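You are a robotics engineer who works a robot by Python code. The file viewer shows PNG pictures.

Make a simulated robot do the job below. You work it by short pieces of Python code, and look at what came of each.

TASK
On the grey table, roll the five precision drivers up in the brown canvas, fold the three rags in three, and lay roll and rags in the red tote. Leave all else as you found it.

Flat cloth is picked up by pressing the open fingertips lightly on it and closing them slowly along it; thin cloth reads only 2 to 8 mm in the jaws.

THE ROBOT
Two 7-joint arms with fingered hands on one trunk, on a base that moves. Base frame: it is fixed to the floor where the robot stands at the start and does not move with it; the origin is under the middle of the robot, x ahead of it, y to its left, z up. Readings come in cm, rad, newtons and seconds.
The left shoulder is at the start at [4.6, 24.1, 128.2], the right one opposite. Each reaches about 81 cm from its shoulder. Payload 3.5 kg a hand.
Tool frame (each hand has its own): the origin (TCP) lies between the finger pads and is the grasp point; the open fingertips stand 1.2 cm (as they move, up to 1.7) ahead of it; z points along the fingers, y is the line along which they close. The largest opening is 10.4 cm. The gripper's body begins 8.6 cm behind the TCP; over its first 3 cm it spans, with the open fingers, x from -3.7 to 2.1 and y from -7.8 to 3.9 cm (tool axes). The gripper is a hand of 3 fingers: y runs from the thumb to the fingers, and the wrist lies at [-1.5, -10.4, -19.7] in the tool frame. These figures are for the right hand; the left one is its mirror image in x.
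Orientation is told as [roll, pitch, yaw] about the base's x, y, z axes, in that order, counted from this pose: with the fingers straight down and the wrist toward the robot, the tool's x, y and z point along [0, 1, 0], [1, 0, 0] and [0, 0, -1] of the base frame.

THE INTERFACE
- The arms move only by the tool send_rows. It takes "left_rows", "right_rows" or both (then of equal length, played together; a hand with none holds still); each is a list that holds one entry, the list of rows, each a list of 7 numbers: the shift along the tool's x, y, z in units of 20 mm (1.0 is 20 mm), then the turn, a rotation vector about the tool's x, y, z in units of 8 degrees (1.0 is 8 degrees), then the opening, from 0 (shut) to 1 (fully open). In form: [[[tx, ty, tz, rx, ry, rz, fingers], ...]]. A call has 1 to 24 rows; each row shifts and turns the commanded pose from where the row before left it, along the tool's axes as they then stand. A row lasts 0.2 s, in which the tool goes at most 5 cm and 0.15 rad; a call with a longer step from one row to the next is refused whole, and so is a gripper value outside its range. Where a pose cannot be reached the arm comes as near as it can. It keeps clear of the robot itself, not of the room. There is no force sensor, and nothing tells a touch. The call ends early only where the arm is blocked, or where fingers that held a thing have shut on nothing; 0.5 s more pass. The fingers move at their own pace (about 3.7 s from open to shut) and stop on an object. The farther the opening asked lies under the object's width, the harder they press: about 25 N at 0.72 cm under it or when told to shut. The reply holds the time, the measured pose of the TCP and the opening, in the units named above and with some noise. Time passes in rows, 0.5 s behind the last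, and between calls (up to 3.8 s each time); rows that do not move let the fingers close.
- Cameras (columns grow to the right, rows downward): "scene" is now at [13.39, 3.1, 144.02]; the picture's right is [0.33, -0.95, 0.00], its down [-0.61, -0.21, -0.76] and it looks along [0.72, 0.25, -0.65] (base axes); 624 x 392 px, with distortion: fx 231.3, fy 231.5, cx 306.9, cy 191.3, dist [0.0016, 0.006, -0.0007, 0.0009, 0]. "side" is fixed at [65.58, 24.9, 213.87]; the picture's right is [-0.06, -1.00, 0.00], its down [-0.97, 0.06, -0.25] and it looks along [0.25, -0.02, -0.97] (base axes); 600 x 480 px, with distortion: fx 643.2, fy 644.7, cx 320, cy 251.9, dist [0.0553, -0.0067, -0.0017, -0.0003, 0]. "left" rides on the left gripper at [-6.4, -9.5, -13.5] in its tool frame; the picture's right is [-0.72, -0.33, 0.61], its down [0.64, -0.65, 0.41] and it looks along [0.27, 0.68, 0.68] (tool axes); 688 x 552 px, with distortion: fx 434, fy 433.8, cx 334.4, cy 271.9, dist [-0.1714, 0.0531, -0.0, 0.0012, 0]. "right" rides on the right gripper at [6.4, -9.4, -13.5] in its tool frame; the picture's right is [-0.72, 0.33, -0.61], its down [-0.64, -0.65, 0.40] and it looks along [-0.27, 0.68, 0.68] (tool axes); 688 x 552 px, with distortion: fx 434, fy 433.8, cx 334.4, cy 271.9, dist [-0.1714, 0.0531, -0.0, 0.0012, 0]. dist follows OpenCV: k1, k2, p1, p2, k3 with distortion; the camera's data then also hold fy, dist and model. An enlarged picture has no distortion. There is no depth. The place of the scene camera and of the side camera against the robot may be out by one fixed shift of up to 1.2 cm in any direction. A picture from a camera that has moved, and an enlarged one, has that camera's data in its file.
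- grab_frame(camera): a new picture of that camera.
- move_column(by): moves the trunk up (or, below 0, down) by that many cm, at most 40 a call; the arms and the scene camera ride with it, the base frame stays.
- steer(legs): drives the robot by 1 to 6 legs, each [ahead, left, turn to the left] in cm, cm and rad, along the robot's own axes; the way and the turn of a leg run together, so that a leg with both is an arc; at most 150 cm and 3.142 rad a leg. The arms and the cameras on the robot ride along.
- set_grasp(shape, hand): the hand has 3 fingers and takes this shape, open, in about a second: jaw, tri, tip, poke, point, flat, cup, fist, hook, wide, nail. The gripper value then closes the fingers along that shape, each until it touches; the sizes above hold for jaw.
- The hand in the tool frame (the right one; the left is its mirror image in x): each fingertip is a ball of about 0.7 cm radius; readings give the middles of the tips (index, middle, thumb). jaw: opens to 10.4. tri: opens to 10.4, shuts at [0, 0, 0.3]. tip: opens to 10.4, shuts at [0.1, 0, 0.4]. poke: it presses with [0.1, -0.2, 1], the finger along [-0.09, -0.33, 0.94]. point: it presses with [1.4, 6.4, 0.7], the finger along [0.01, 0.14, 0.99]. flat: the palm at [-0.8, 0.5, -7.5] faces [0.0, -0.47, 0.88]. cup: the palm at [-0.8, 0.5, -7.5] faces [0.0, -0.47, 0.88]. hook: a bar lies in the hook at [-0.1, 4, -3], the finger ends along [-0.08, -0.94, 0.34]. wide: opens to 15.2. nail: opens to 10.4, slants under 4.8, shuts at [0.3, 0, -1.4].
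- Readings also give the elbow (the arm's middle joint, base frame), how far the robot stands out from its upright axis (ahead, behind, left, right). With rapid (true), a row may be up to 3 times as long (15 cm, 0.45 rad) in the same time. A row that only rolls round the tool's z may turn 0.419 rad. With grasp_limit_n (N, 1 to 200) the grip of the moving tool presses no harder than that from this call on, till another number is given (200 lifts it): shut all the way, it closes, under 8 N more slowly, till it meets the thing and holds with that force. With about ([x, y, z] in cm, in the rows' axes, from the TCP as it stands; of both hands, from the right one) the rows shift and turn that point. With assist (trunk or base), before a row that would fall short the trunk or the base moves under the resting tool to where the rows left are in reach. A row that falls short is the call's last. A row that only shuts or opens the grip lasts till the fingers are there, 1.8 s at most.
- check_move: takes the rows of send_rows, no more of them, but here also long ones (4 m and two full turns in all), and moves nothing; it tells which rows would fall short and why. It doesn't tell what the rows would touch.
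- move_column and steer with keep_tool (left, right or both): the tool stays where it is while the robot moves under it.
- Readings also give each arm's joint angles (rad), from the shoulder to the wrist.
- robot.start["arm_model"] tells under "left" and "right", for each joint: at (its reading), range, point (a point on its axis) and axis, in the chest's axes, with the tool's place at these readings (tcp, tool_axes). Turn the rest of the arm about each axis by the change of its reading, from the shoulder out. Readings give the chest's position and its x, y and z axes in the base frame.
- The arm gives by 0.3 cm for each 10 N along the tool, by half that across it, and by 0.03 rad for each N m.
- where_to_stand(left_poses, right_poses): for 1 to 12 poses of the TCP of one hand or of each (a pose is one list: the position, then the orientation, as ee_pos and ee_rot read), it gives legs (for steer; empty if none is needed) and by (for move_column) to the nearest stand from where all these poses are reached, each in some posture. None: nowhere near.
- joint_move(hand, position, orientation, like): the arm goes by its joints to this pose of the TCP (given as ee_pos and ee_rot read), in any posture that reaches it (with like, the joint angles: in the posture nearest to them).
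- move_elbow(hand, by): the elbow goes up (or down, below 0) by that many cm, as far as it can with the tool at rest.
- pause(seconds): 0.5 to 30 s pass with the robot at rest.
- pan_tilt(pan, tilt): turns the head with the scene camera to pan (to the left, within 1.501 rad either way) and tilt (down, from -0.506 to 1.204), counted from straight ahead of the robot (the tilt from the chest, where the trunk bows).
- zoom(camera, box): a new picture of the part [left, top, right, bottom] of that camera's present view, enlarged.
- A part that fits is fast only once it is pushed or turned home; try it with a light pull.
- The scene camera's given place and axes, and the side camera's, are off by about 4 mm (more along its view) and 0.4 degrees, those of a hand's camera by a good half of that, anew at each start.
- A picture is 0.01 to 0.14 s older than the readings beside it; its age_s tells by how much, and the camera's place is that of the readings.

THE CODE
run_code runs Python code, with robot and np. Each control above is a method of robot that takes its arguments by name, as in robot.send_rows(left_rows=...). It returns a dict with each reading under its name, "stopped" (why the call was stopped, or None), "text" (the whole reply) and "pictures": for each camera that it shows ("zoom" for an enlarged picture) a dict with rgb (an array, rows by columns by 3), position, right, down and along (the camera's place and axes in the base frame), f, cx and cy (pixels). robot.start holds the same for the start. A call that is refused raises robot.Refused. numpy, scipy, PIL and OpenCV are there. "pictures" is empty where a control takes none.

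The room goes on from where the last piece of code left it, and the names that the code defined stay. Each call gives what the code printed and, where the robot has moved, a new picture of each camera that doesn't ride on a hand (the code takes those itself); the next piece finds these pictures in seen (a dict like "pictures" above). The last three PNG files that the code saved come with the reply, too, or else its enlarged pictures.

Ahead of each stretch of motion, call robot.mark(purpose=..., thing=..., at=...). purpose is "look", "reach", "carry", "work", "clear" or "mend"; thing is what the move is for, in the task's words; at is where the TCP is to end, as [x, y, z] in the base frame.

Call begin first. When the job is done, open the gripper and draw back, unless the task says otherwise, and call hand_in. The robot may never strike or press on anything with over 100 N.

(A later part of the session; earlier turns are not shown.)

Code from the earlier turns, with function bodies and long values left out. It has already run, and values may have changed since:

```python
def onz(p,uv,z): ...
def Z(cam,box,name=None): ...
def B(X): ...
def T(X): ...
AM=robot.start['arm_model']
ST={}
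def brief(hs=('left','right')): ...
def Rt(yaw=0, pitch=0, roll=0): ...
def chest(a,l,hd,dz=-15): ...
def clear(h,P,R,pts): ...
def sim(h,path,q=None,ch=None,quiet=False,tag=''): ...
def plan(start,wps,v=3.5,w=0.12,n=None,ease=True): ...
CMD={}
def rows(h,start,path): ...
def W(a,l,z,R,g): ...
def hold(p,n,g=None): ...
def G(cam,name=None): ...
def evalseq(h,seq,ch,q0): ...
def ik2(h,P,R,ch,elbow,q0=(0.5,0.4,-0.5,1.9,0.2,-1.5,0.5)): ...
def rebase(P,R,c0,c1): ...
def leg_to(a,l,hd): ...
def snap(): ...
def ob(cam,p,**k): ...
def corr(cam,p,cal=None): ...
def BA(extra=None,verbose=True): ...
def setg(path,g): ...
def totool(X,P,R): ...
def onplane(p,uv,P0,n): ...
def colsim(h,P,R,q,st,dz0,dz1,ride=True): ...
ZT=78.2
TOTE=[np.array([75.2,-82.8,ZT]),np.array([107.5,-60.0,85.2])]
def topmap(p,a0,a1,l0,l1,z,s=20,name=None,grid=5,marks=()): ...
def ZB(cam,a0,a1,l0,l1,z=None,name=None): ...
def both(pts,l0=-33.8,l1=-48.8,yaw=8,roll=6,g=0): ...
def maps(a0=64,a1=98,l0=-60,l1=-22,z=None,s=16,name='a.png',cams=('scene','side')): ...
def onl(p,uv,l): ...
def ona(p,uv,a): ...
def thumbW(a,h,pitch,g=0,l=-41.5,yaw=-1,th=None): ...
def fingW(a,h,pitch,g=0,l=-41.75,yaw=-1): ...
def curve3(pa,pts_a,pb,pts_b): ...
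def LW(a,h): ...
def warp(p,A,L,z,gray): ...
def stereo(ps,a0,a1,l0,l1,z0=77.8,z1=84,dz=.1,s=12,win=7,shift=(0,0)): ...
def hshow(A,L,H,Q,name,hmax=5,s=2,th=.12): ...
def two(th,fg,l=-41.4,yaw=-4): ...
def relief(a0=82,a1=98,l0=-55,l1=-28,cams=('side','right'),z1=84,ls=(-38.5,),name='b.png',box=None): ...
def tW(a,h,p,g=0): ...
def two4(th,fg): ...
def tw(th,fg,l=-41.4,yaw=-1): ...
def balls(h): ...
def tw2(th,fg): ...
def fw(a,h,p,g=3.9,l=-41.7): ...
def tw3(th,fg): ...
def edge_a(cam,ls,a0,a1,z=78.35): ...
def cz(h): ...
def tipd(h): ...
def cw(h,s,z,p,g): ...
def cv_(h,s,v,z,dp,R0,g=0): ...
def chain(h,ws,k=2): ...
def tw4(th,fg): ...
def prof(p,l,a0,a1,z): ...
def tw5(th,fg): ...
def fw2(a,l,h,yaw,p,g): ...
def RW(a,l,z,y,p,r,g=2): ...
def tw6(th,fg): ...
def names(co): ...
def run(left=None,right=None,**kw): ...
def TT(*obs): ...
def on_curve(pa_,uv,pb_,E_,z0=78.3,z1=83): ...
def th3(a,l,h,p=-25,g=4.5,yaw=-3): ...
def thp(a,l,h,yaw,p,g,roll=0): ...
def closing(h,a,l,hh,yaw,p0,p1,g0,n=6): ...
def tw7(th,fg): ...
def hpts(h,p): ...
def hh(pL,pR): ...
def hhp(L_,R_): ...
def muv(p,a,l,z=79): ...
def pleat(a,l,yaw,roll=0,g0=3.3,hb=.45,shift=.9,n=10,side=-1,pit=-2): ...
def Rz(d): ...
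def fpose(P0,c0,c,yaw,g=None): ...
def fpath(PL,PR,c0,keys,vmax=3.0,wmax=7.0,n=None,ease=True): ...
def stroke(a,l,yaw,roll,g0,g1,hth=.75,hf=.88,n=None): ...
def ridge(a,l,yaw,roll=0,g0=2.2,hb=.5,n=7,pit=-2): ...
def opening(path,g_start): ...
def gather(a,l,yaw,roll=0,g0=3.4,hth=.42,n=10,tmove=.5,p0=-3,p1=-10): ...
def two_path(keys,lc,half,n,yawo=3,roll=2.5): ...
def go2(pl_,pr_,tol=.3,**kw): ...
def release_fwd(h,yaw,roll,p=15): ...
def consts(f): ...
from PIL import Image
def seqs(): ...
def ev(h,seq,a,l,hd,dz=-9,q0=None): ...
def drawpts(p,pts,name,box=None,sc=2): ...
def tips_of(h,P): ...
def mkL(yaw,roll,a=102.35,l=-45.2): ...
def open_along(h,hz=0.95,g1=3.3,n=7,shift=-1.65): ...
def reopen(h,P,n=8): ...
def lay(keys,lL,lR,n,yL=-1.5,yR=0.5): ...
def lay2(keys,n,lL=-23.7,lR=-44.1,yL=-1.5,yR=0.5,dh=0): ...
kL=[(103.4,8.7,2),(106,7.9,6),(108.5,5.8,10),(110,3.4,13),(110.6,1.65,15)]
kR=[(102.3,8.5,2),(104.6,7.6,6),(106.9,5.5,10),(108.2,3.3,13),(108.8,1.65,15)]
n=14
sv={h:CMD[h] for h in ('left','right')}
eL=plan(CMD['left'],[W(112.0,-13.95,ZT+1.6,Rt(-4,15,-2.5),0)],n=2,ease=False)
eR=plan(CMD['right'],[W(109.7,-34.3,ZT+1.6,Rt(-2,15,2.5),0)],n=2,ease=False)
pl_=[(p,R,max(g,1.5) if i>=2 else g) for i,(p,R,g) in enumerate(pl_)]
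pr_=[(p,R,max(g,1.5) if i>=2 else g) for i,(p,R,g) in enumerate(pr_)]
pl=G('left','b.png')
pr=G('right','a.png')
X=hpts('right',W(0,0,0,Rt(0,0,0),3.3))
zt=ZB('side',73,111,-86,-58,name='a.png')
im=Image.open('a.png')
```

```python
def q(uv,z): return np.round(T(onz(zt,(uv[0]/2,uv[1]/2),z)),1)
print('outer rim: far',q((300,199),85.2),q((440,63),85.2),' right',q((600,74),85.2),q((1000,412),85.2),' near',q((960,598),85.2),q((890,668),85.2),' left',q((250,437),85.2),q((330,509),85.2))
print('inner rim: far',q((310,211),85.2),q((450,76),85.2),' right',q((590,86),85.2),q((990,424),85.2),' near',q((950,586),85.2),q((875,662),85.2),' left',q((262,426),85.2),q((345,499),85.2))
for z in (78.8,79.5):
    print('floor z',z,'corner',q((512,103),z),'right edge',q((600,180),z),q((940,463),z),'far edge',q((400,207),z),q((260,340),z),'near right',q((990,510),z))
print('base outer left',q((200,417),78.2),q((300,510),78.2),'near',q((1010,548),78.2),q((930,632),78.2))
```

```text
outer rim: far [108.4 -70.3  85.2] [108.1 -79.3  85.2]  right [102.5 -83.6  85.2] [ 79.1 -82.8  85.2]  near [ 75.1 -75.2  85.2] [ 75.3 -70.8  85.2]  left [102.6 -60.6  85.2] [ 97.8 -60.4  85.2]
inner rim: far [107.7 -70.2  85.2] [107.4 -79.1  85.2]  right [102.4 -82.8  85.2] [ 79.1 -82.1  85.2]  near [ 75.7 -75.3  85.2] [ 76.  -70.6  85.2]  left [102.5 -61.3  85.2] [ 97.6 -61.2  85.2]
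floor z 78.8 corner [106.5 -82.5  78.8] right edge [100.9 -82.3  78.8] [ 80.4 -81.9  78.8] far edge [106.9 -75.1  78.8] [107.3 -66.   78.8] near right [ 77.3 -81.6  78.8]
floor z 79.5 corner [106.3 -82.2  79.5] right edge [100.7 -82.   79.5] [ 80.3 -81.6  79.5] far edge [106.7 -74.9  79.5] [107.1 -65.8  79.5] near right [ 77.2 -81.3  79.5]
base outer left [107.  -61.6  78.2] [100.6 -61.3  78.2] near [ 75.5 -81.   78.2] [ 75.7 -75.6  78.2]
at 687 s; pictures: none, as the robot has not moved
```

```python
TY=-91.7; TC=np.array([91.8,-71.8])
def tpos(u,v):   # u along tote (far +), v across (left +)
    c,s=np.cos(np.radians(-1.7)),np.sin(np.radians(-1.7))
    return TC+np.array([u*c-v*s,u*s+v*c])
def tform(half,v,z,p=-2,yo=2,ro=2.5,g=0,du=0):
    a=tpos(half+du,v); b=tpos(-half+du,v)
    return W(a[0],a[1],z,Rt(TY-yo,p,-ro),g),W(b[0],b[1],z,Rt(TY+yo,p,ro),g)
S=[tform(9.25,0,96),tform(9.25,0,84),tform(9.25,3.5,80),tform(9.25,5,79.7),tform(9.25,2,92)]
RO=[tform(7,3,97,yo=6,ro=3),tform(7,3,88,yo=6,ro=3),tform(7,-4.7,81,yo=6,ro=3),tform(7,-3,92,yo=6,ro=3)]
cr=np.array([85.3,-48.6]); d=np.array([np.cos(np.radians(18)),np.sin(np.radians(18))])
def rform(z,half=7):
    a=cr+half*d; b=cr-half*d
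    return W(a[0],a[1],z,Rt(-72-6,-2,-3),7),W(b[0],b[1],z,Rt(-72+6,-2,3),7)
RP=[rform(90),rform(79.2),rform(97)]
qL=np.array(ST['left_joint angles']); qR=np.array(ST['right_joint angles'])
def relpose(p,stand,stand0):
    # pose p (table frame) seen from stand, expressed as if robot stood at stand0
    Ra=Rz(stand0[2]-stand[2]); c=np.array([stand[0],stand[1],0]); c0=np.array([stand0[0],stand0[1],0])
    return (c0+Ra@(p[0]-c),Ra@p[1],p[2])
now=(49.14,-31.66,-6.8)
import itertools,time
t0=time.time()
res=[]
for a,l,hd in itertools.product((45,49),(-34,-40,-46),(-42,-52,-62)):
    out=[]
    for i,h in enumerate(('left','right')):
        start=relpose(CMD[h],now,(a,l,hd))
        seq=[start]+[s[i] for s in S]+[s[i] for s in RP]+[s[i] for s in RO]
        e,c=ev(h,seq,a,l,hd)
        out.append((e,c['wall']))
    print((a,l,hd),'L',out[0][0],'R',out[1][0],'wall',out[1][1])
print(time.time()-t0)
```

```text
(45, -34, -42) L [0.0, 0.0, 0.0, 0.0, 0.0, 0.0, 0.0, 0.0, 0.0, 0.0, 1.8, 0.8] R [0.0, 0.0, 0.0, 0.0, 0.0, 0.0, 0.0, 0.0, 0.0, 0.0, 0.0, 0.0] wall 2.3
(45, -34, -52) L [0.0, 0.0, 0.0, 0.0, 0.0, 0.0, 0.0, 0.0, 0.0, 0.0, 0.0, 0.0] R [0.0, 0.0, 0.0, 0.0, 0.0, 0.4, 0.0, 1.0, 0.0, 0.0, 0.0, 0.0] wall 3.8
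(45, -34, -62) L [0.0, 0.0, 0.0, 0.0, 0.0, 0.0, 0.0, 0.6, 0.0, 0.0, 0.0, 0.0] R [1.1, 1.7, 2.7, 3.0, 2.6, 3.2, 2.7, 4.1, 3.2, 2.9, 2.5, 2.0] wall 2.1
(45, -40, -42) L [0.0, 0.0, 0.0, 0.0, 0.0, 0.0, 0.0, 0.0, 0.0, 0.0, 0.0, 0.0] R [0.0, 0.0, 0.0, 0.0, 0.0, 1.4, 1.1, 1.7, 0.0, 0.0, 0.0, 0.0] wall -1.5
(45, -40, -52) L [0.0, 0.0, 0.0, 0.0, 0.0, 0.0, 0.0, 0.3, 0.0, 0.0, 0.0, 0.0] R [0.0, 0.0, 0.6, 1.1, 0.5, 3.9, 3.2, 7.5, 7.0, 0.7, 0.0, 0.0] wall -2.0
(45, -40, -62) L [0.0, 0.0, 0.0, 0.0, 0.0, 0.0, 0.0, 1.4, 0.0, 0.0, 0.0, 0.0] R [3.1, 3.2, 4.5, 5.0, 4.4, 6.4, 5.9, 7.7, 6.6, 4.9, 4.0, 3.0] wall -3.5
(45, -46, -42) L [0.0, 0.0, 0.0, 0.0, 0.0, 0.0, 0.0, 0.0, 0.0, 0.0, 0.0, 0.0] R [0.0, 0.0, 0.0, 0.0, 0.0, 4.9, 4.3, 8.5, 8.0, 4.6, 0.7, 2.3] wall -6.8
(45, -46, -52) L [0.0, 0.0, 0.0, 0.0, 0.0, 0.0, 0.0, 0.4, 0.0, 0.0, 0.0, 0.0] R [1.2, 1.3, 2.9, 3.5, 2.9, 7.1, 6.2, 9.7, 6.8, 3.2, 2.1, 0.6] wall -7.8
(45, -46, -62) L [0.0, 0.0, 0.0, 0.0, 0.0, 0.0, 0.0, 0.6, 0.0, 0.0, 0.0, 0.0] R [4.9, 4.9, 5.7, 6.6, 6.3, 8.6, 8.1, 10.8, 9.5, 6.8, 5.7, 4.5] wall -9.3
(49, -34, -42) L [0.0, 0.0, 0.0, 0.0, 0.0, 0.0, 0.0, 0.0, 0.0, 0.0, 0.1, 2.5] R [0.0, 0.0, 0.0, 0.0, 0.0, 0.0, 0.0, 0.0, 0.0, 0.0, 0.0, 0.0] wall 0.0
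(49, -34, -52) L [0.0, 0.0, 0.0, 0.0, 0.0, 0.1, 0.0, 1.4, 0.0, 0.0, 0.0, 0.0] R [0.0, 0.0, 0.0, 0.0, 0.0, 0.0, 0.0, 0.0, 0.0, 0.0, 0.0, 0.0] wall 2.9
(49, -34, -62) L [0.0, 0.0, 0.0, 0.0, 0.0, 2.1, 0.8, 3.3, 0.8, 0.0, 0.0, 0.0] R [0.0, 0.0, 0.1, 0.5, 0.0, 1.7, 1.0, 5.4, 5.0, 0.3, 0.0, 0.0] wall 2.1
(49, -40, -42) L [0.0, 0.0, 0.0, 0.0, 0.0, 0.0, 0.0, 0.8, 0.0, 0.0, 0.0, 0.0] R [0.0, 0.0, 0.0, 0.0, 0.0, 1.1, 0.8, 1.3, 0.0, 0.0, 0.0, 0.0] wall -3.1
(49, -40, -52) L [0.0, 0.0, 0.0, 0.0, 0.0, 1.3, 0.1, 2.8, 0.5, 0.0, 0.0, 0.0] R [0.0, 0.0, 0.0, 0.0, 0.0, 3.1, 2.5, 6.4, 6.3, 3.1, 0.0, 0.8] wall -2.6
(49, -40, -62) L [0.0, 0.0, 0.0, 0.0, 0.0, 2.3, 1.0, 3.9, 2.2, 0.0, 1.6, 0.0] R [0.5, 0.5, 1.7, 2.2, 1.8, 4.8, 3.2, 7.2, 7.0, 2.3, 1.4, 0.1] wall -3.5
(49, -46, -42) L [0.0, 0.0, 0.0, 0.0, 0.0, 0.3, 0.0, 1.9, 0.0, 0.0, 0.0, 0.0] R [0.0, 0.0, 0.0, 0.0, 0.0, 4.8, 4.3, 5.3, 3.0, 0.0, 0.0, 0.0] wall -7.7
(49, -46, -52) L [0.0, 0.0, 0.0, 0.0, 0.0, 1.8, 0.6, 2.9, 1.4, 0.0, 0.0, 0.0] R [0.0, 0.0, 0.4, 1.0, 0.9, 6.5, 4.1, 8.2, 8.0, 5.1, 1.3, 2.8] wall -8.4
(49, -46, -62) L [0.0, 0.0, 0.0, 0.0, 0.0, 1.7, 0.5, 3.1, 2.3, 0.0, 0.0, 0.0] R [2.6, 2.5, 3.4, 3.9, 3.7, 6.2, 5.3, 8.7, 8.7, 4.6, 3.1, 1.9] wall -9.3
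11.682292699813843
at 687 s; pictures: none, as the robot has not moved
```

```python
def test(stand,seqs,pre=None,dz=-9):
    a,l,hd=stand; out=[]
    for i,h in enumerate(('left','right')):
        start=relpose(CMD[h],now,stand)
        seq=[start]+[s[i] for s in seqs]
        ch=chest(a,l,hd,dz); q=np.array(ST[h+'_joint angles'])
        errs=[];walls=[];lims=[]
        for p0,p1 in zip(seq[:-1],seq[1:]):
            r_=sim(h,plan(p0,[p1],v=4.5,w=0.14,ease=False),q=q,ch=ch,quiet=True)
            out.append((h,r_)); q=r_[0] if not isinstance(r_,dict) else r_['q']
    return out
o=test((47,-32,-52),S[:1])
print(o[0])
```

```text
('left', (array([ 1.5 ,  0.62, -1.31,  1.21,  1.53, -0.97, -0.21]), np.float64(0.017211630213419295), {'wall': 16.19676181448547, 'back': 16.881195164932194, 'table': 19.204214255538787, 'tote': 12.205294222802088}, array([[ 65.19, -27.1 , 119.09],
       [ 70.47, -22.97, 119.09],
       [ 79.04, -25.38, 117.52],
       [ 98.37, -33.74, 114.22],
       [102.1 , -42.33, 114.15],
       [104.12, -61.12, 115.26],
       [103.7 , -64.57, 110.99]])))
at 687 s; pictures: none, as the robot has not moved
```

```python
def test(stand,seqs,dz=-9,start=None,q0=None):
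    a,l,hd=stand; out={}
    for i,h in enumerate(('left','right')):
        st=relpose(CMD[h],now,stand) if start is None else start[i]
        seq=[st]+[s[i] for s in seqs]
        ch=chest(a,l,hd,dz); q=np.array(ST[h+'_joint angles']) if q0 is None else q0[i]
        errs=[];walls=[]
        for k,(p0,p1) in enumerate(zip(seq[:-1],seq[1:])):
            q,e,c,pts=sim(h,plan(p0,[p1],v=4.5,w=0.14,ease=False),q=q,ch=ch,quiet=True)
            if k==0:
                q,e2,c,pts=sim(h,[p1],q=q,ch=ch,quiet=True)
            errs.append(round(float(e),1)); walls.append(round(c['wall'],1))
        rg=np.array(AM[h]['range']) if 'range' in AM[h] else None
        out[h]=(errs,walls,np.round(q,2))
    return out
for st in [(47,-30,-50),(47,-32,-52),(49,-30,-55),(49,-32,-52),(45,-32,-50),(47,-28,-55),(44,-30,-50)]:
    o=test(st,S)
    print(st,'strip L',o['left'][0],'R',o['right'][0],o['right'][1])
    o=test(st,[S[0]]+RP+RO)
    print('     roll L',o['left'][0],'R',o['right'][0],o['right'][1])
```

```text
(47, -30, -50) strip L [0.0, 0.0, 0.0, 0.0, 0.0] R [0.0, 0.0, 0.0, 0.0, 0.0] [7.1, 7.5, 10.3, 12.4, 8.3]
     roll L [0.0, 0.0, 0.0, 0.0, 0.0, 0.0, 0.8, 1.9] R [0.0, 0.0, 0.0, 0.0, 0.0, 0.0, 0.0, 0.0] [7.1, 7.6, 13.2, 12.2, 8.4, 8.8, 8.9, 6.9]
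(47, -32, -52) strip L [0.0, 0.0, 0.0, 0.0, 0.0] R [0.0, 0.0, 0.0, 0.0, 0.0] [6.7, 7.1, 9.9, 12.2, 7.9]
     roll L [0.0, 0.0, 0.0, 0.0, 0.0, 0.0, 0.0, 0.0] R [0.0, 0.0, 0.0, 0.0, 0.0, 0.0, 0.0, 0.0] [6.7, 7.1, 13.1, 12.1, 8.1, 8.5, 8.5, 6.3]
(49, -30, -55) strip L [0.0, 0.0, 0.0, 0.0, 0.0] R [0.0, 0.0, 0.0, 0.0, 0.0] [7.8, 8.3, 11.0, 13.1, 9.0]
     roll L [0.0, 0.0, 0.0, 0.8, 0.0, 0.0, 0.0, 0.0] R [0.0, 0.0, 0.0, 0.0, 0.0, 0.0, 0.0, 0.0] [7.8, 8.2, 13.5, 12.4, 9.0, 9.4, 9.7, 7.7]
(49, -32, -52) strip L [0.0, 0.0, 0.0, 0.0, 0.0] R [0.0, 0.0, 0.0, 0.0, 0.0] [5.2, 5.6, 8.3, 10.5, 6.4]
     roll L [0.0, 0.0, 0.0, 0.8, 0.0, 0.0, 0.0, 0.0] R [0.0, 0.0, 0.0, 0.0, 0.0, 0.0, 0.0, 0.0] [5.2, 5.6, 12.2, 11.4, 6.7, 7.0, 6.7, 4.9]
(45, -32, -50) strip L [0.0, 0.0, 0.0, 0.0, 0.0] R [0.0, 0.0, 0.0, 0.0, 0.0] [7.2, 7.7, 10.7, 13.0, 8.5]
     roll L [0.0, 0.0, 0.0, 0.0, 0.0, 0.0, 0.5, 0.0] R [0.0, 0.0, 0.0, 0.0, 0.0, 0.0, 0.0, 0.0] [7.2, 7.7, 13.7, 12.6, 8.8, 9.2, 9.4, 7.1]
(47, -28, -55) strip L [0.0, 0.0, 0.0, 0.0, 0.0] R [0.0, 0.0, 0.0, 0.0, 0.0] [10.6, 11.1, 14.0, 16.0, 11.7]
     roll L [0.0, 0.0, 0.0, 0.0, 0.0, 0.0, 0.4, 0.0] R [0.0, 0.0, 0.0, 0.0, 0.0, 0.0, 0.0, 0.0] [10.6, 10.7, 15.3, 13.9, 11.6, 12.5, 11.9, 11.1]
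(44, -30, -50) strip L [0.0, 0.0, 0.0, 0.0, 0.0] R [0.0, 0.0, 0.0, 0.0, 0.0] [9.3, 9.7, 12.9, 15.2, 10.5]
     roll L [0.0, 0.0, 0.0, 0.0, 0.0, 0.0, 2.0, 1.0] R [0.0, 0.0, 0.0, 0.0, 0.0, 0.0, 0.0, 0.0] [9.3, 9.5, 14.9, 13.5, 10.6, 11.4, 11.9, 9.6]
at 687 s; pictures: none, as the robot has not moved
```

```python
TS=(47.0,-31.5,-53.0)
PL,clL=pleat(105.6,-14.6,-6.5,-2.5,g0=3.8,hb=0.55,n=12)
PR,clR=pleat(103.4,-32.9,-6.5,2.5,g0=3.8,hb=0.55,n=12)
print(PL[0],PR[0],hh(PL,PR))
robot.mark(purpose='reach',thing='teal rag',at=B(PL[0]).tolist())
pl_=plan(CMD['left'],[(PL[0]+[0.6,0,3.2],PL[1],3.8)],n=6)
pr_=plan(CMD['right'],[(PR[0]+[0.6,0,3.2],PR[1],3.8)],n=6)
go2(pl_,pr_); brief()
pl=G('left','b.png'); pr=G('right','a.png')
```

```text
[108.16 -14.89  79.1 ] [105.96 -33.19  79.1 ] (2.3, 8, 8)
 right 6 rows err 0.01 lim 0.36(j2) {'wall': 21.1, 'back': 17.6, 'table': 15.1, 'tote': 16.5} q [ 1.32  0.03 -1.62  1.23  0.54 -1.19  1.45] el [ 81. -58. 108.]
 left 6 rows err 0.01 lim 0.82(j4) {'wall': 63.1, 'back': 15.0, 'table': 15.1, 'tote': 39.6} q [ 1.16  0.85 -1.4   1.69  0.59 -0.95  1.12] el [ 80.  10. 108.]
hh (2.3, 8, 8)
left at [108.76 -14.84  82.26] err [-0.    0.05 -0.04] rot [ 0.1 -0.  -0.1] w 3.59
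right at [106.52 -33.16  82.32] err [-0.04  0.03  0.02] rot [ 0.1 -0.2  0.1] w 3.81
[5.29 5.34] [5.29 5.35]
left T [108.76 -14.84  82.26] rpy [-2.4 -2.  -6.6] w 3.59 elbow [ 81.  10. 108.] q [1.173, 0.848, -1.415, 1.689, 0.595, -0.946, 1.122] tips [[-0.55, 2.64, 0.44], [1.11, 2.58, 0.48], [-0.04, -2.63, 0.42]]
right T [106.52 -33.16  82.32] rpy [ 2.6 -2.2 -6.4] w 3.81 elbow [ 81. -58. 108.] q [1.326, 0.03, -1.632, 1.239, 0.541, -1.185, 1.461] tips [[0.67, 2.61, 0.33], [-1.1, 2.59, 0.46], [0.01, -2.64, 0.26]]
t 688.1 base [ 49.14 -31.65] -6.8 chest [ 54.11 -32.31 119.36] bow 7.9 out [63.0, 24.0, 52.0, 30.0] stopped None
at 688 s; pictures: scene, side, b.png, a.png
```

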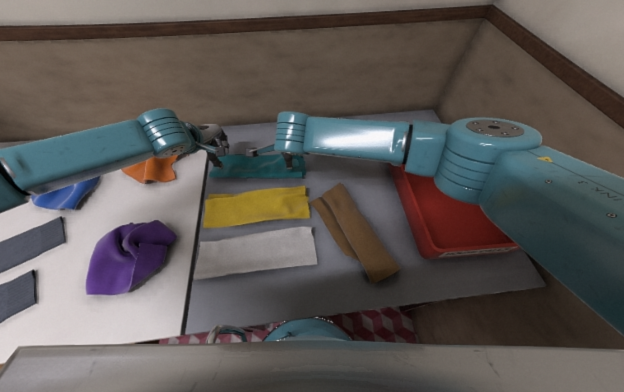

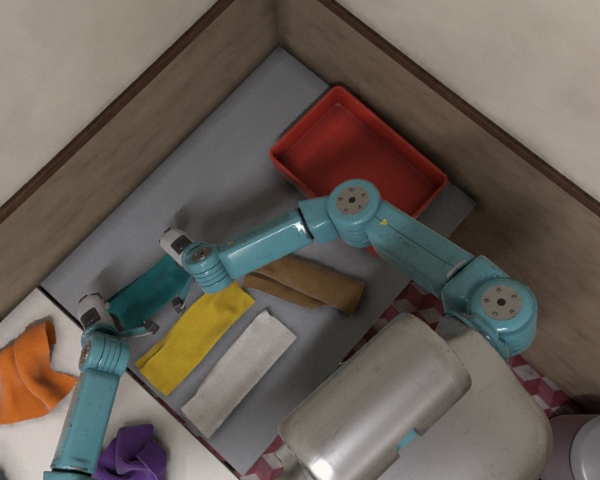

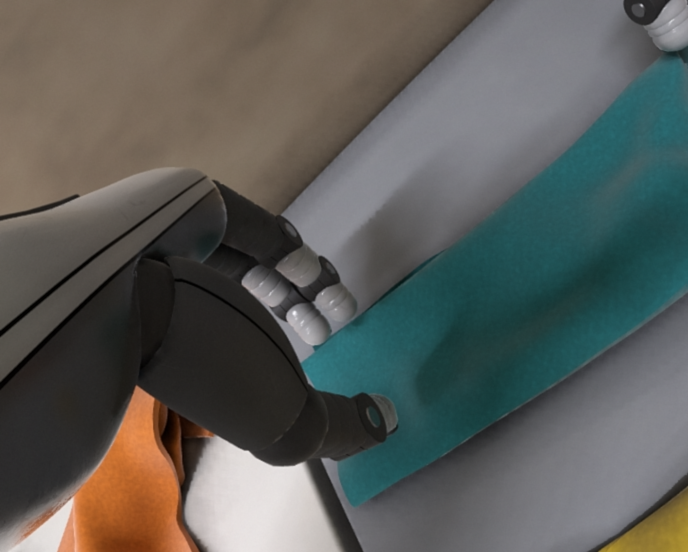

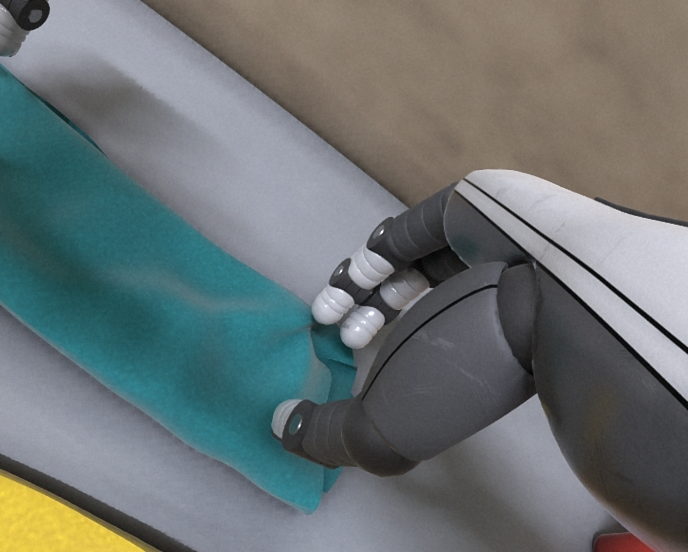

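```python
for uv in [(353,506),(440,458),(520,406),(686,292)]:
    print('L near',uv,np.round(T(onz(pl,uv,ZT+0.35)),2))
for uv in [(311,515),(240,470),(180,438),(0,303)]:
    print('R near',uv,np.round(T(onz(pr,uv,ZT+0.35)),2))
drawpts(pl,[np.r_[t[:2],ZT+0.4] for t in tips_of('left',PL)],'a.png',box=[280,250,600,552],sc=2)
drawpts(pr,[np.r_[t[:2],ZT+0.4] for t in tips_of('right',PR)],'b.png',box=[80,230,400,552],sc=2)
print(np.round(tips_of('left',PL),1),np.round(tips_of('right',PR),1))
```

```text
L near (353, 506) [105.17 -10.2   78.55]
L near (440, 458) [104.46 -14.72  78.55]
L near (520, 406) [104.   -18.52  78.55]
L near (686, 292) [102.97 -25.75  78.55]
R near (311, 515) [101.72 -36.81  78.55]
R near (240, 470) [102.24 -33.02  78.55]
R near (180, 438) [102.33 -30.2   78.55]
R near (0, 303) [103.46 -21.9   78.55]
[[110.7 -15.8  78.8]
 [110.9 -14.1  78.8]
 [105.5 -14.6  78.8]] [[108.6 -32.9  78.8]
 [108.4 -34.6  78.8]
 [103.3 -32.9  78.8]]
at 688 s; pictures: a.png, b.png
```

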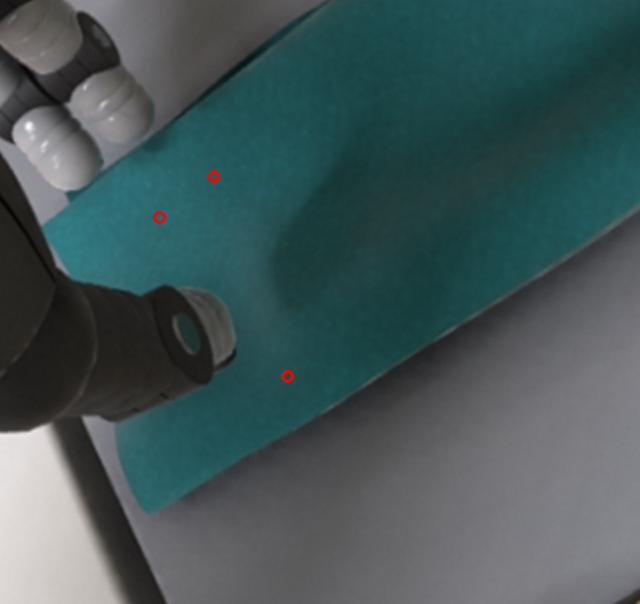

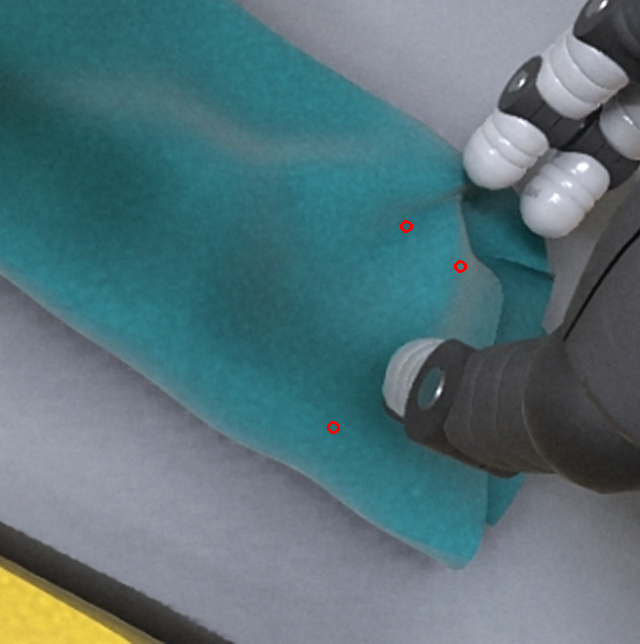

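```python
PL,clL=pleat(105.35,-14.6,-7,-2.5,g0=3.8,hb=0.55,n=12)
PR,clR=pleat(103.1,-32.5,-5.5,2.5,g0=3.8,hb=0.55,n=12)
robot.mark(purpose='reach',thing='teal rag',at=B(PL[0]).tolist())
pl_=plan(CMD['left'],[(PL[0]+[0.05,0,1.2],PL[1],3.8),PL],n=5)+hold(PL,1)+clL
pr_=plan(CMD['right'],[(PR[0]+[0.05,0,1.2],PR[1],3.8),PR],n=5)+hold(PR,1)+clR
pl_+=hold(pl_[-1],1)+plan(pl_[-1],[(pl_[-1][0]+[0,0,2.5],pl_[-1][1],0)],n=4)
pr_+=hold(pr_[-1],1)+plan(pr_[-1],[(pr_[-1][0]+[0,0,2.5],pr_[-1][1],0)],n=4)
go2(pl_,pr_,grasp_limit_n=8); brief()
pr=G('right','a.png'); pl=G('left','b.png')
zs=ZB('scene',98,118,-42,-6,z=80,name='c.png')
```

```text
right 23 rows err 0.01 lim 0.39(j2) {'wall': 21.1, 'back': 23.2, 'table': 11.9, 'tote': 15.1} q [ 1.32  0.01 -1.64  1.21  0.54 -1.16  1.45] el [ 81. -57. 107.]
 left 23 rows err 0.02 lim 0.82(j4) {'wall': 63.0, 'back': 20.5, 'table': 11.9, 'tote': 38.9} q [ 1.16  0.84 -1.42  1.67  0.59 -0.93  1.12] el [ 81.   9. 108.]
hh (2.1, 8, 8)
left at [108.82 -15.    81.55] err [ 0.01  0.03 -0.05] rot [ 0.1  0.1 -0. ] w 0.52
right at [106.48 -32.82  81.6 ] err [-0.08  0.02  0.  ] rot [ 0.1 -0.1  0.1] w 1.33
[1.56 1.75] [1.76 2.3 ]
left T [108.82 -15.    81.55] rpy [-2.4 -1.9 -7. ] w 0.52 elbow [ 80.   9. 108.] q [1.15, 0.836, -1.401, 1.667, 0.586, -0.93, 1.108] tips [[-0.63, 0.81, 0.28], [1.08, 0.72, 0.28], [-0.04, -0.62, 0.11]]
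right T [106.48 -32.82  81.6 ] rpy [ 2.6 -2.1 -5.4] w 1.33 elbow [ 81. -57. 107.] q [1.316, 0.017, -1.642, 1.215, 0.538, -1.157, 1.452] tips [[0.59, 0.91, 0.24], [-1.09, 1.25, 0.23], [0.03, -0.75, 0.1]]
t 694.6 base [ 49.14 -31.66] -6.8 chest [ 54.11 -32.31 119.43] bow 7.9 out [62.0, 24.0, 52.0, 30.0] stopped None
at 695 s; pictures: scene, side, a.png, b.png, c.png
```

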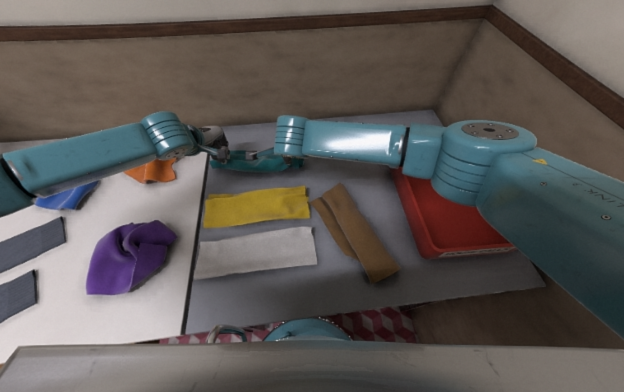

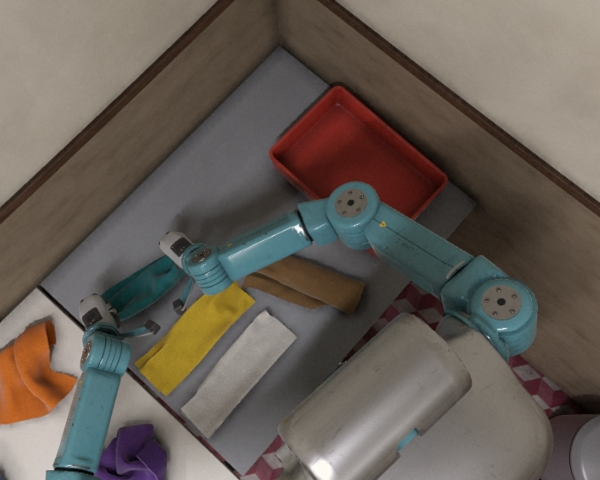

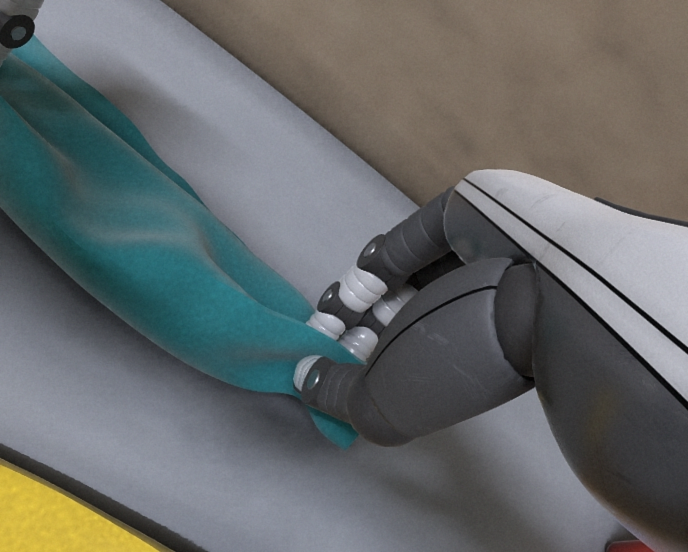

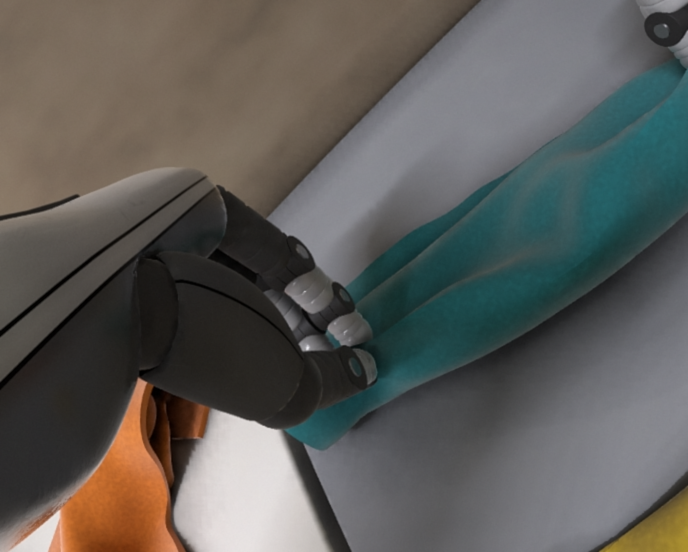

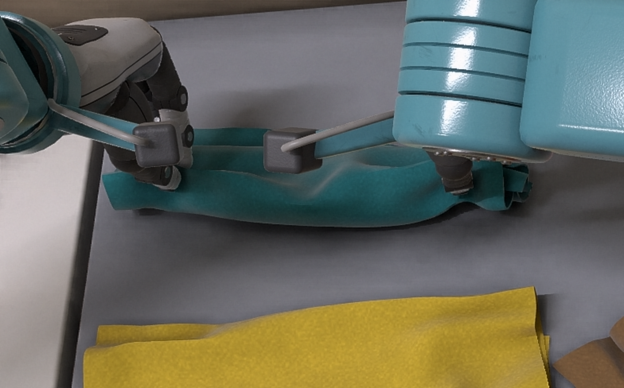

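```python
Z('left',[260,230,520,470],'a.png')
ZB('scene',103,116,-20,-7,z=80,name='b.png')
ZB('side',100,116,-38,-8,name='c.png')
im=Image.open('c.png'); im.resize((im.width*2,im.height*2),Image.LANCZOS).save('c.png')
```

```text
at 695 s; pictures: a.png, b.png, c.png
```

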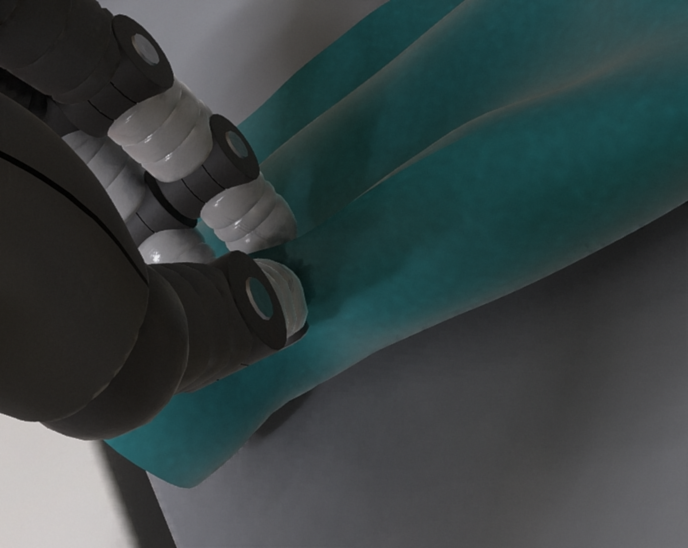

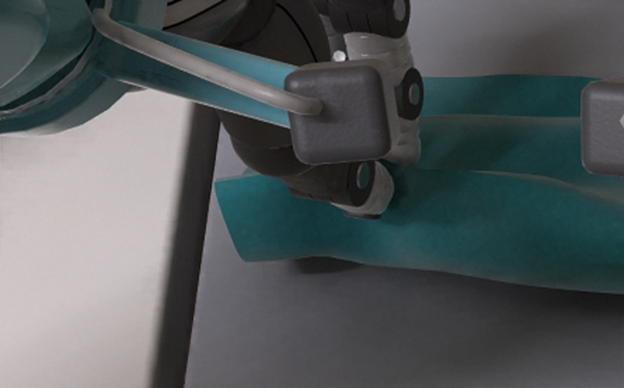

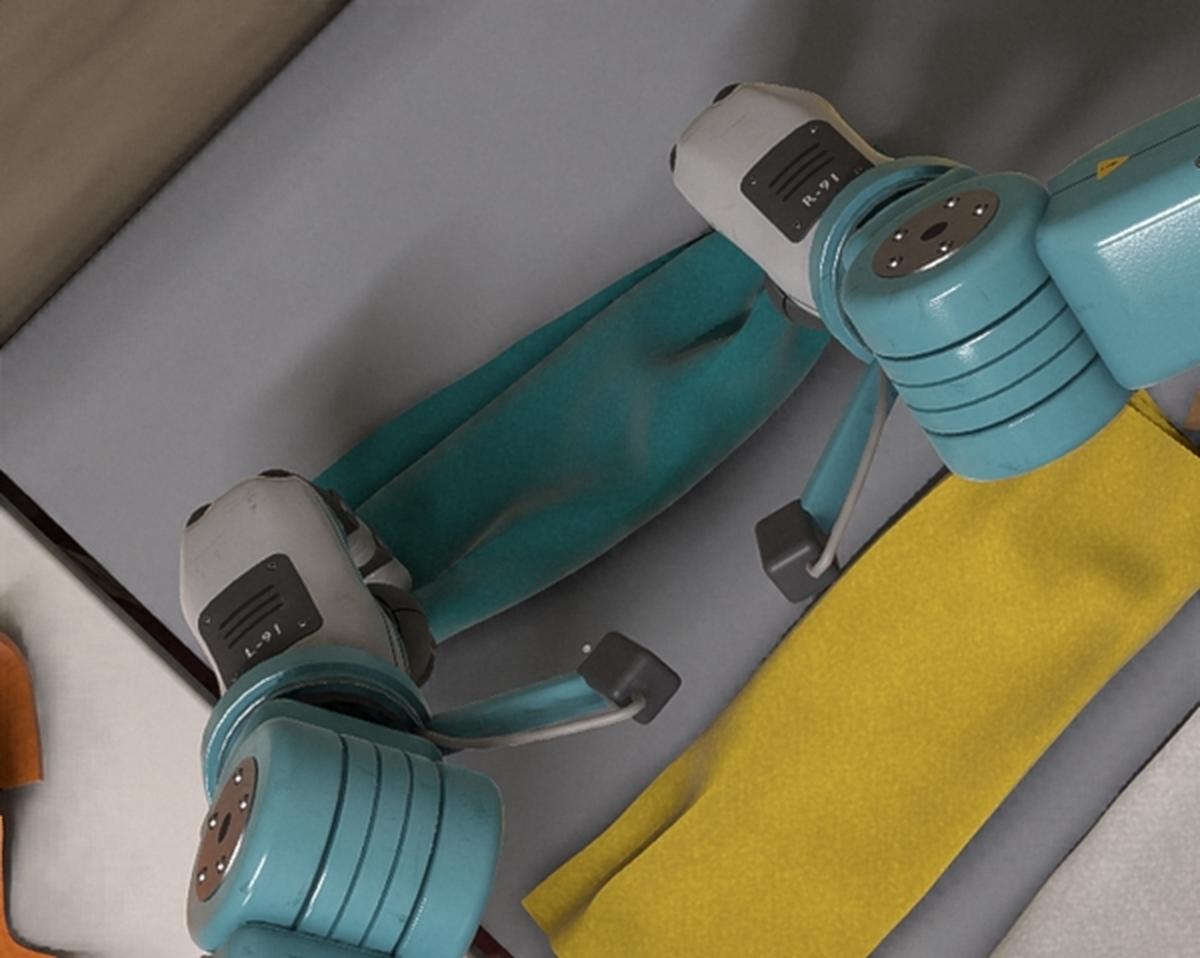

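```python
robot.mark(purpose='mend',thing='teal rag',at=B([108.15,-14.9,79.05]).tolist())
PLc=clL[-1]; PRc=clR[-1]
pl_=plan(CMD['left'],[(PLc[0]+[0,0,-0.03],PLc[1],0)],n=4)
y=PLc[1][:,1].copy(); y[2]=0
for i in range(1,9):
    f=i/8
    pl_.append((PLc[0]+[0,0,-0.03]-y*0.75*f,PLc[1],0.5+3.8*f))
pl_+=hold(pl_[-1],1)
pr_=plan(CMD['right'],[(PRc[0]+[0,0,0.45],PRc[1],0)],n=4); pr_+=hold(pr_[-1],len(pl_)-4)
go2(pl_,pr_); brief(); print(balls('left'))
pl=G('left','b.png'); pr=G('right','a.png')
maps(96,120,-42,-6,s=20,name='m.png')
```

```text
right 13 rows err 0.01 lim 0.40(j2) {'wall': 21.6, 'back': 23.2, 'table': 12.3, 'tote': 15.5} q [ 1.28 -0.   -1.66  1.15  0.52 -1.11  1.46] el [ 81. -57. 106.]
 left 13 rows err 0.01 lim 0.85(j4) {'wall': 63.0, 'back': 20.5, 'table': 11.8, 'tote': 38.9} q [ 1.1   0.83 -1.41  1.65  0.52 -0.89  1.15] el [ 80.   9. 107.]
hh (2.1, 8, 8)
left at [108.17 -14.9   79.34] err [0.11 0.03 0.27] rot [ 0.2 -0.4 -0.1] w 4.51
right at [106.47 -32.83  79.62] err [-0.09  0.    0.07] rot [ 0.1 -0.1  0.1] w 0.63
[5.75 6.03] [1.57 1.97]
left T [108.17 -14.9   79.34] rpy [-2.3 -2.4 -7.1] w 4.51 elbow [ 80.   9. 107.] q [1.115, 0.829, -1.429, 1.648, 0.52, -0.888, 1.157] tips [[-0.49, 2.86, 0.36], [1.04, 3.07, 0.37], [0.02, -2.87, 0.3]]
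right T [106.47 -32.83  79.62] rpy [ 2.6 -2.1 -5.4] w 0.63 elbow [ 81. -57. 106.] q [1.278, 0.0, -1.653, 1.159, 0.508, -1.115, 1.456] tips [[0.58, 0.79, 0.45], [-1.14, 0.97, 0.29], [-0.02, -0.65, 0.25]]
t 699.0 base [ 49.15 -31.66] -6.8 chest [ 54.05 -32.31 119.44] bow 7.8 out [63.0, 24.0, 51.0, 29.0] stopped None
[[110.95, -15.76, 0.92], [111.35, -14.27, 0.86], [105.33, -14.54, 0.72]]
at 699 s; pictures: scene, side, b.png, a.png, m.png
```

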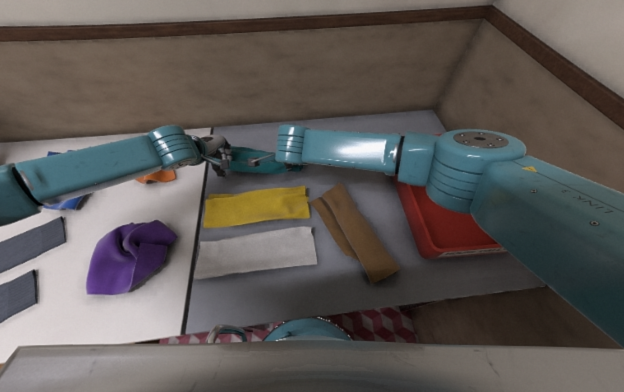

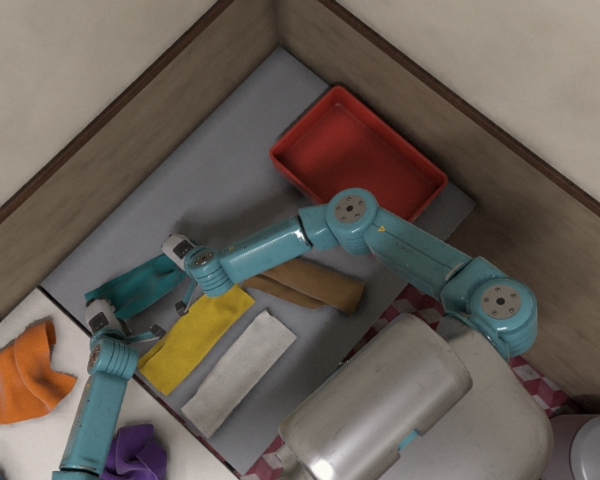

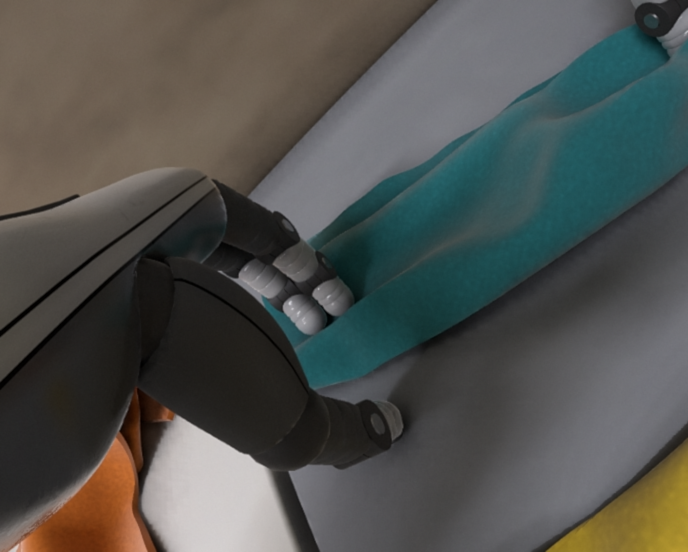

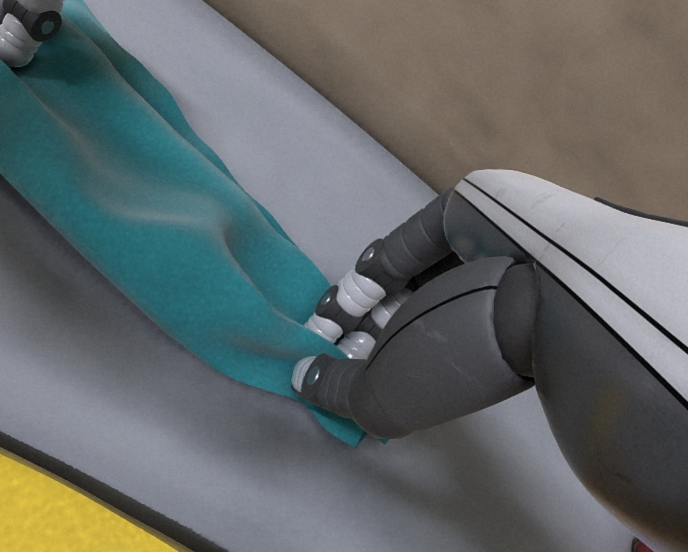

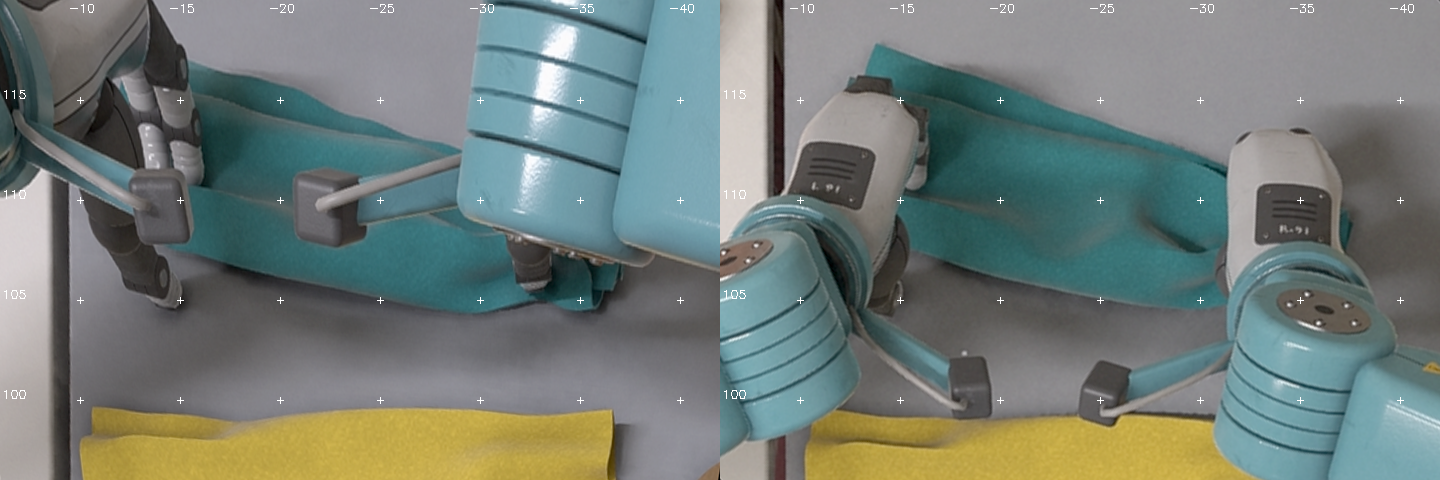

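```python
robot.mark(purpose='mend',thing='teal rag',at=B([111.3,-15.6,79.0]).tolist())
Rl=Rt(-13,-1,-2.5)
y=Rl[:,1].copy(); y[2]=0; y/=np.linalg.norm(y)
P0=np.array([109.4,-15.45,78.98])
pl_=[(CMD['left'][0]+[0,0,0.7],CMD['left'][1],4.3),(P0+[-0.6,0.3,1.3],Rt(-10,-1.5,-2.5),4.3),(P0+[0,0,1.1],Rl,4.3),(P0+[0,0,0.4],Rl,4.3),(P0,Rl,4.3)]
for i in range(1,13):
    f=i/12; g=4.3*(1-f)
    pl_.append((P0+y*min(1.9,(4.3-g)/2),Rl,g))
pl_+=hold(pl_[-1],1)
pr_=hold(CMD['right'],len(pl_))
pl_+=plan(pl_[-1],[(pl_[-1][0]+[-0.5,0,3.2],pl_[-1][1],0)],n=5)
pr_+=plan(pr_[-1],[(pr_[-1][0]+[0,0,2.7],pr_[-1][1],0)],n=5)
go2(pl_,pr_,grasp_limit_n=8); brief()
pl=G('left','b.png'); pr=G('right','a.png')
maps(96,120,-42,-6,s=20,name='m.png')
```

```text
right 23 rows err 0.01 lim 0.40(j2) {'wall': 21.3, 'back': 23.2, 'table': 12.3, 'tote': 15.5} q [ 1.32  0.02 -1.63  1.22  0.55 -1.17  1.44] el [ 81. -57. 108.]
 left 23 rows err 0.01 lim 0.85(j4) {'wall': 63.1, 'back': 17.4, 'table': 11.9, 'tote': 39.1} q [ 1.23  0.79 -1.45  1.55  0.74 -0.84  0.93] el [ 82.   8. 109.]
hh (2.1, 8, 8)
left at [110.77 -15.78  82.21] err [0.02 0.1  0.03] rot [ 0.2 -0.1  0.2] w 0.59
right at [106.46 -32.88  82.29] err [-0.1  -0.05  0.04] rot [ 0.1 -0.1  0.1] w 0.63
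[1.65 1.76] [1.57 1.97]
left T [110.77 -15.78  82.21] rpy [ -2.3  -1.1 -12.8] w 0.59 elbow [ 82.   8. 108.] q [1.211, 0.796, -1.422, 1.559, 0.728, -0.852, 0.92] tips [[-0.61, 0.98, 0.27], [1.13, 0.78, 0.3], [-0.01, -0.55, 0.09]]
right T [106.46 -32.88  82.29] rpy [ 2.6 -2.1 -5.4] w 0.63 elbow [ 81. -58. 108.] q [1.316, 0.026, -1.621, 1.236, 0.536, -1.178, 1.44] tips [[0.58, 0.79, 0.45], [-1.14, 0.97, 0.29], [-0.02, -0.65, 0.25]]
t 704.4 base [ 49.14 -31.66] -6.8 chest [ 54.1  -32.31 119.44] bow 7.9 out [64.0, 24.0, 50.0, 30.0] stopped None
at 704 s; pictures: scene, side, b.png, a.png, m.png
```

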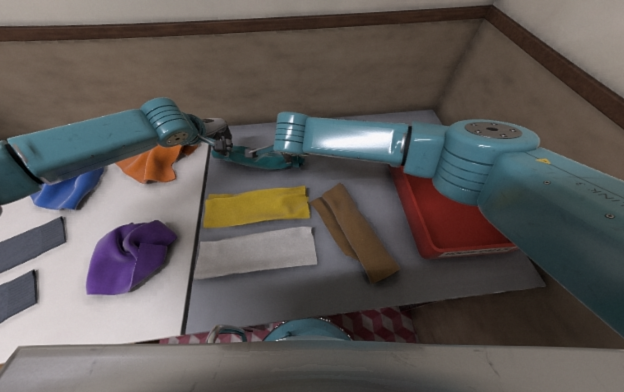

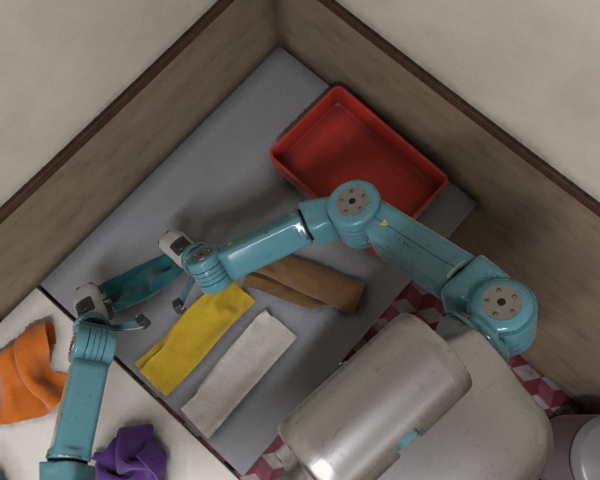

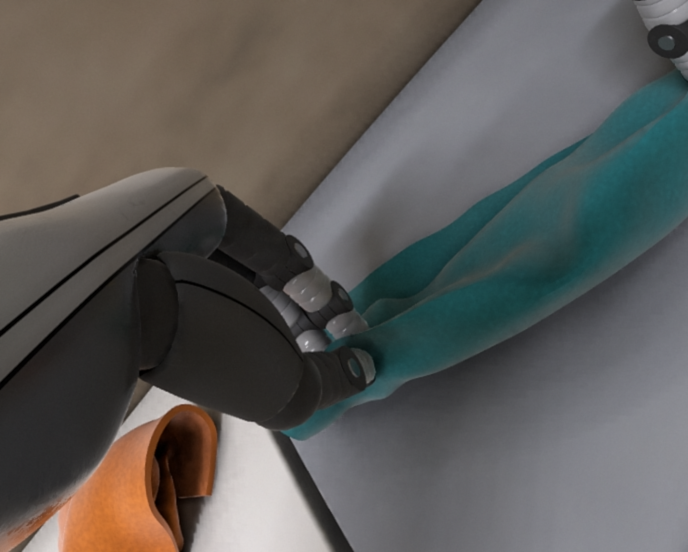

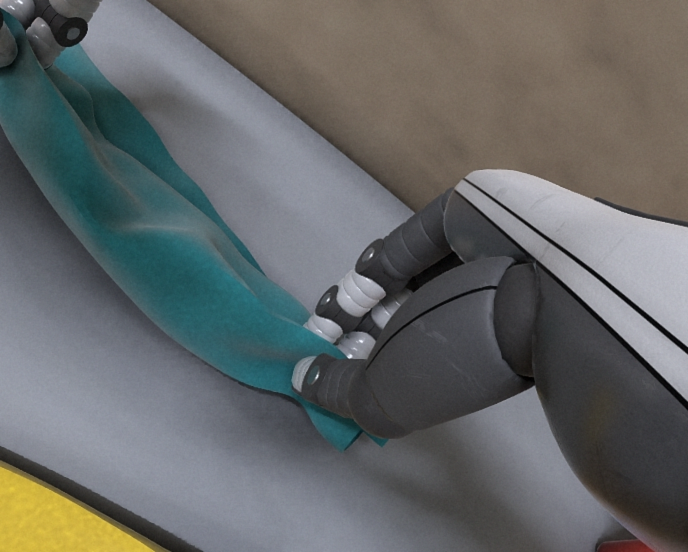

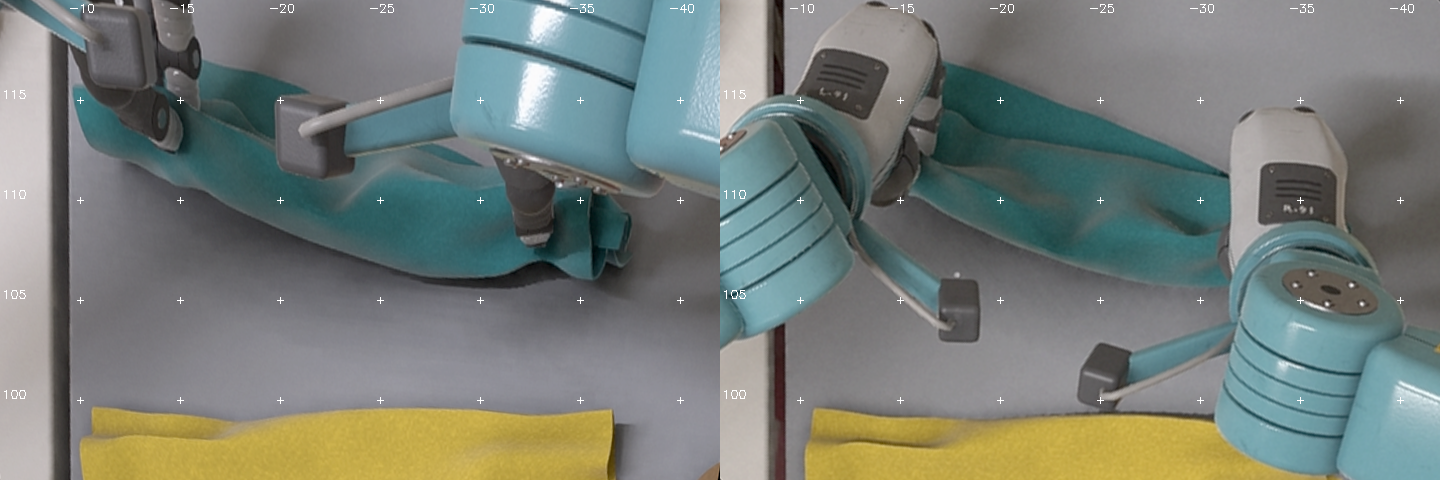

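```python
z1=ZB('scene',103,111,-40,-30,z=81,name='a.png')
z2=ZB('scene',107,115,-19,-8,z=81,name='b.png')
z3=Z('right',[270,330,420,470],'c.png')
```

```text
at 704 s; pictures: a.png, b.png, c.png
```

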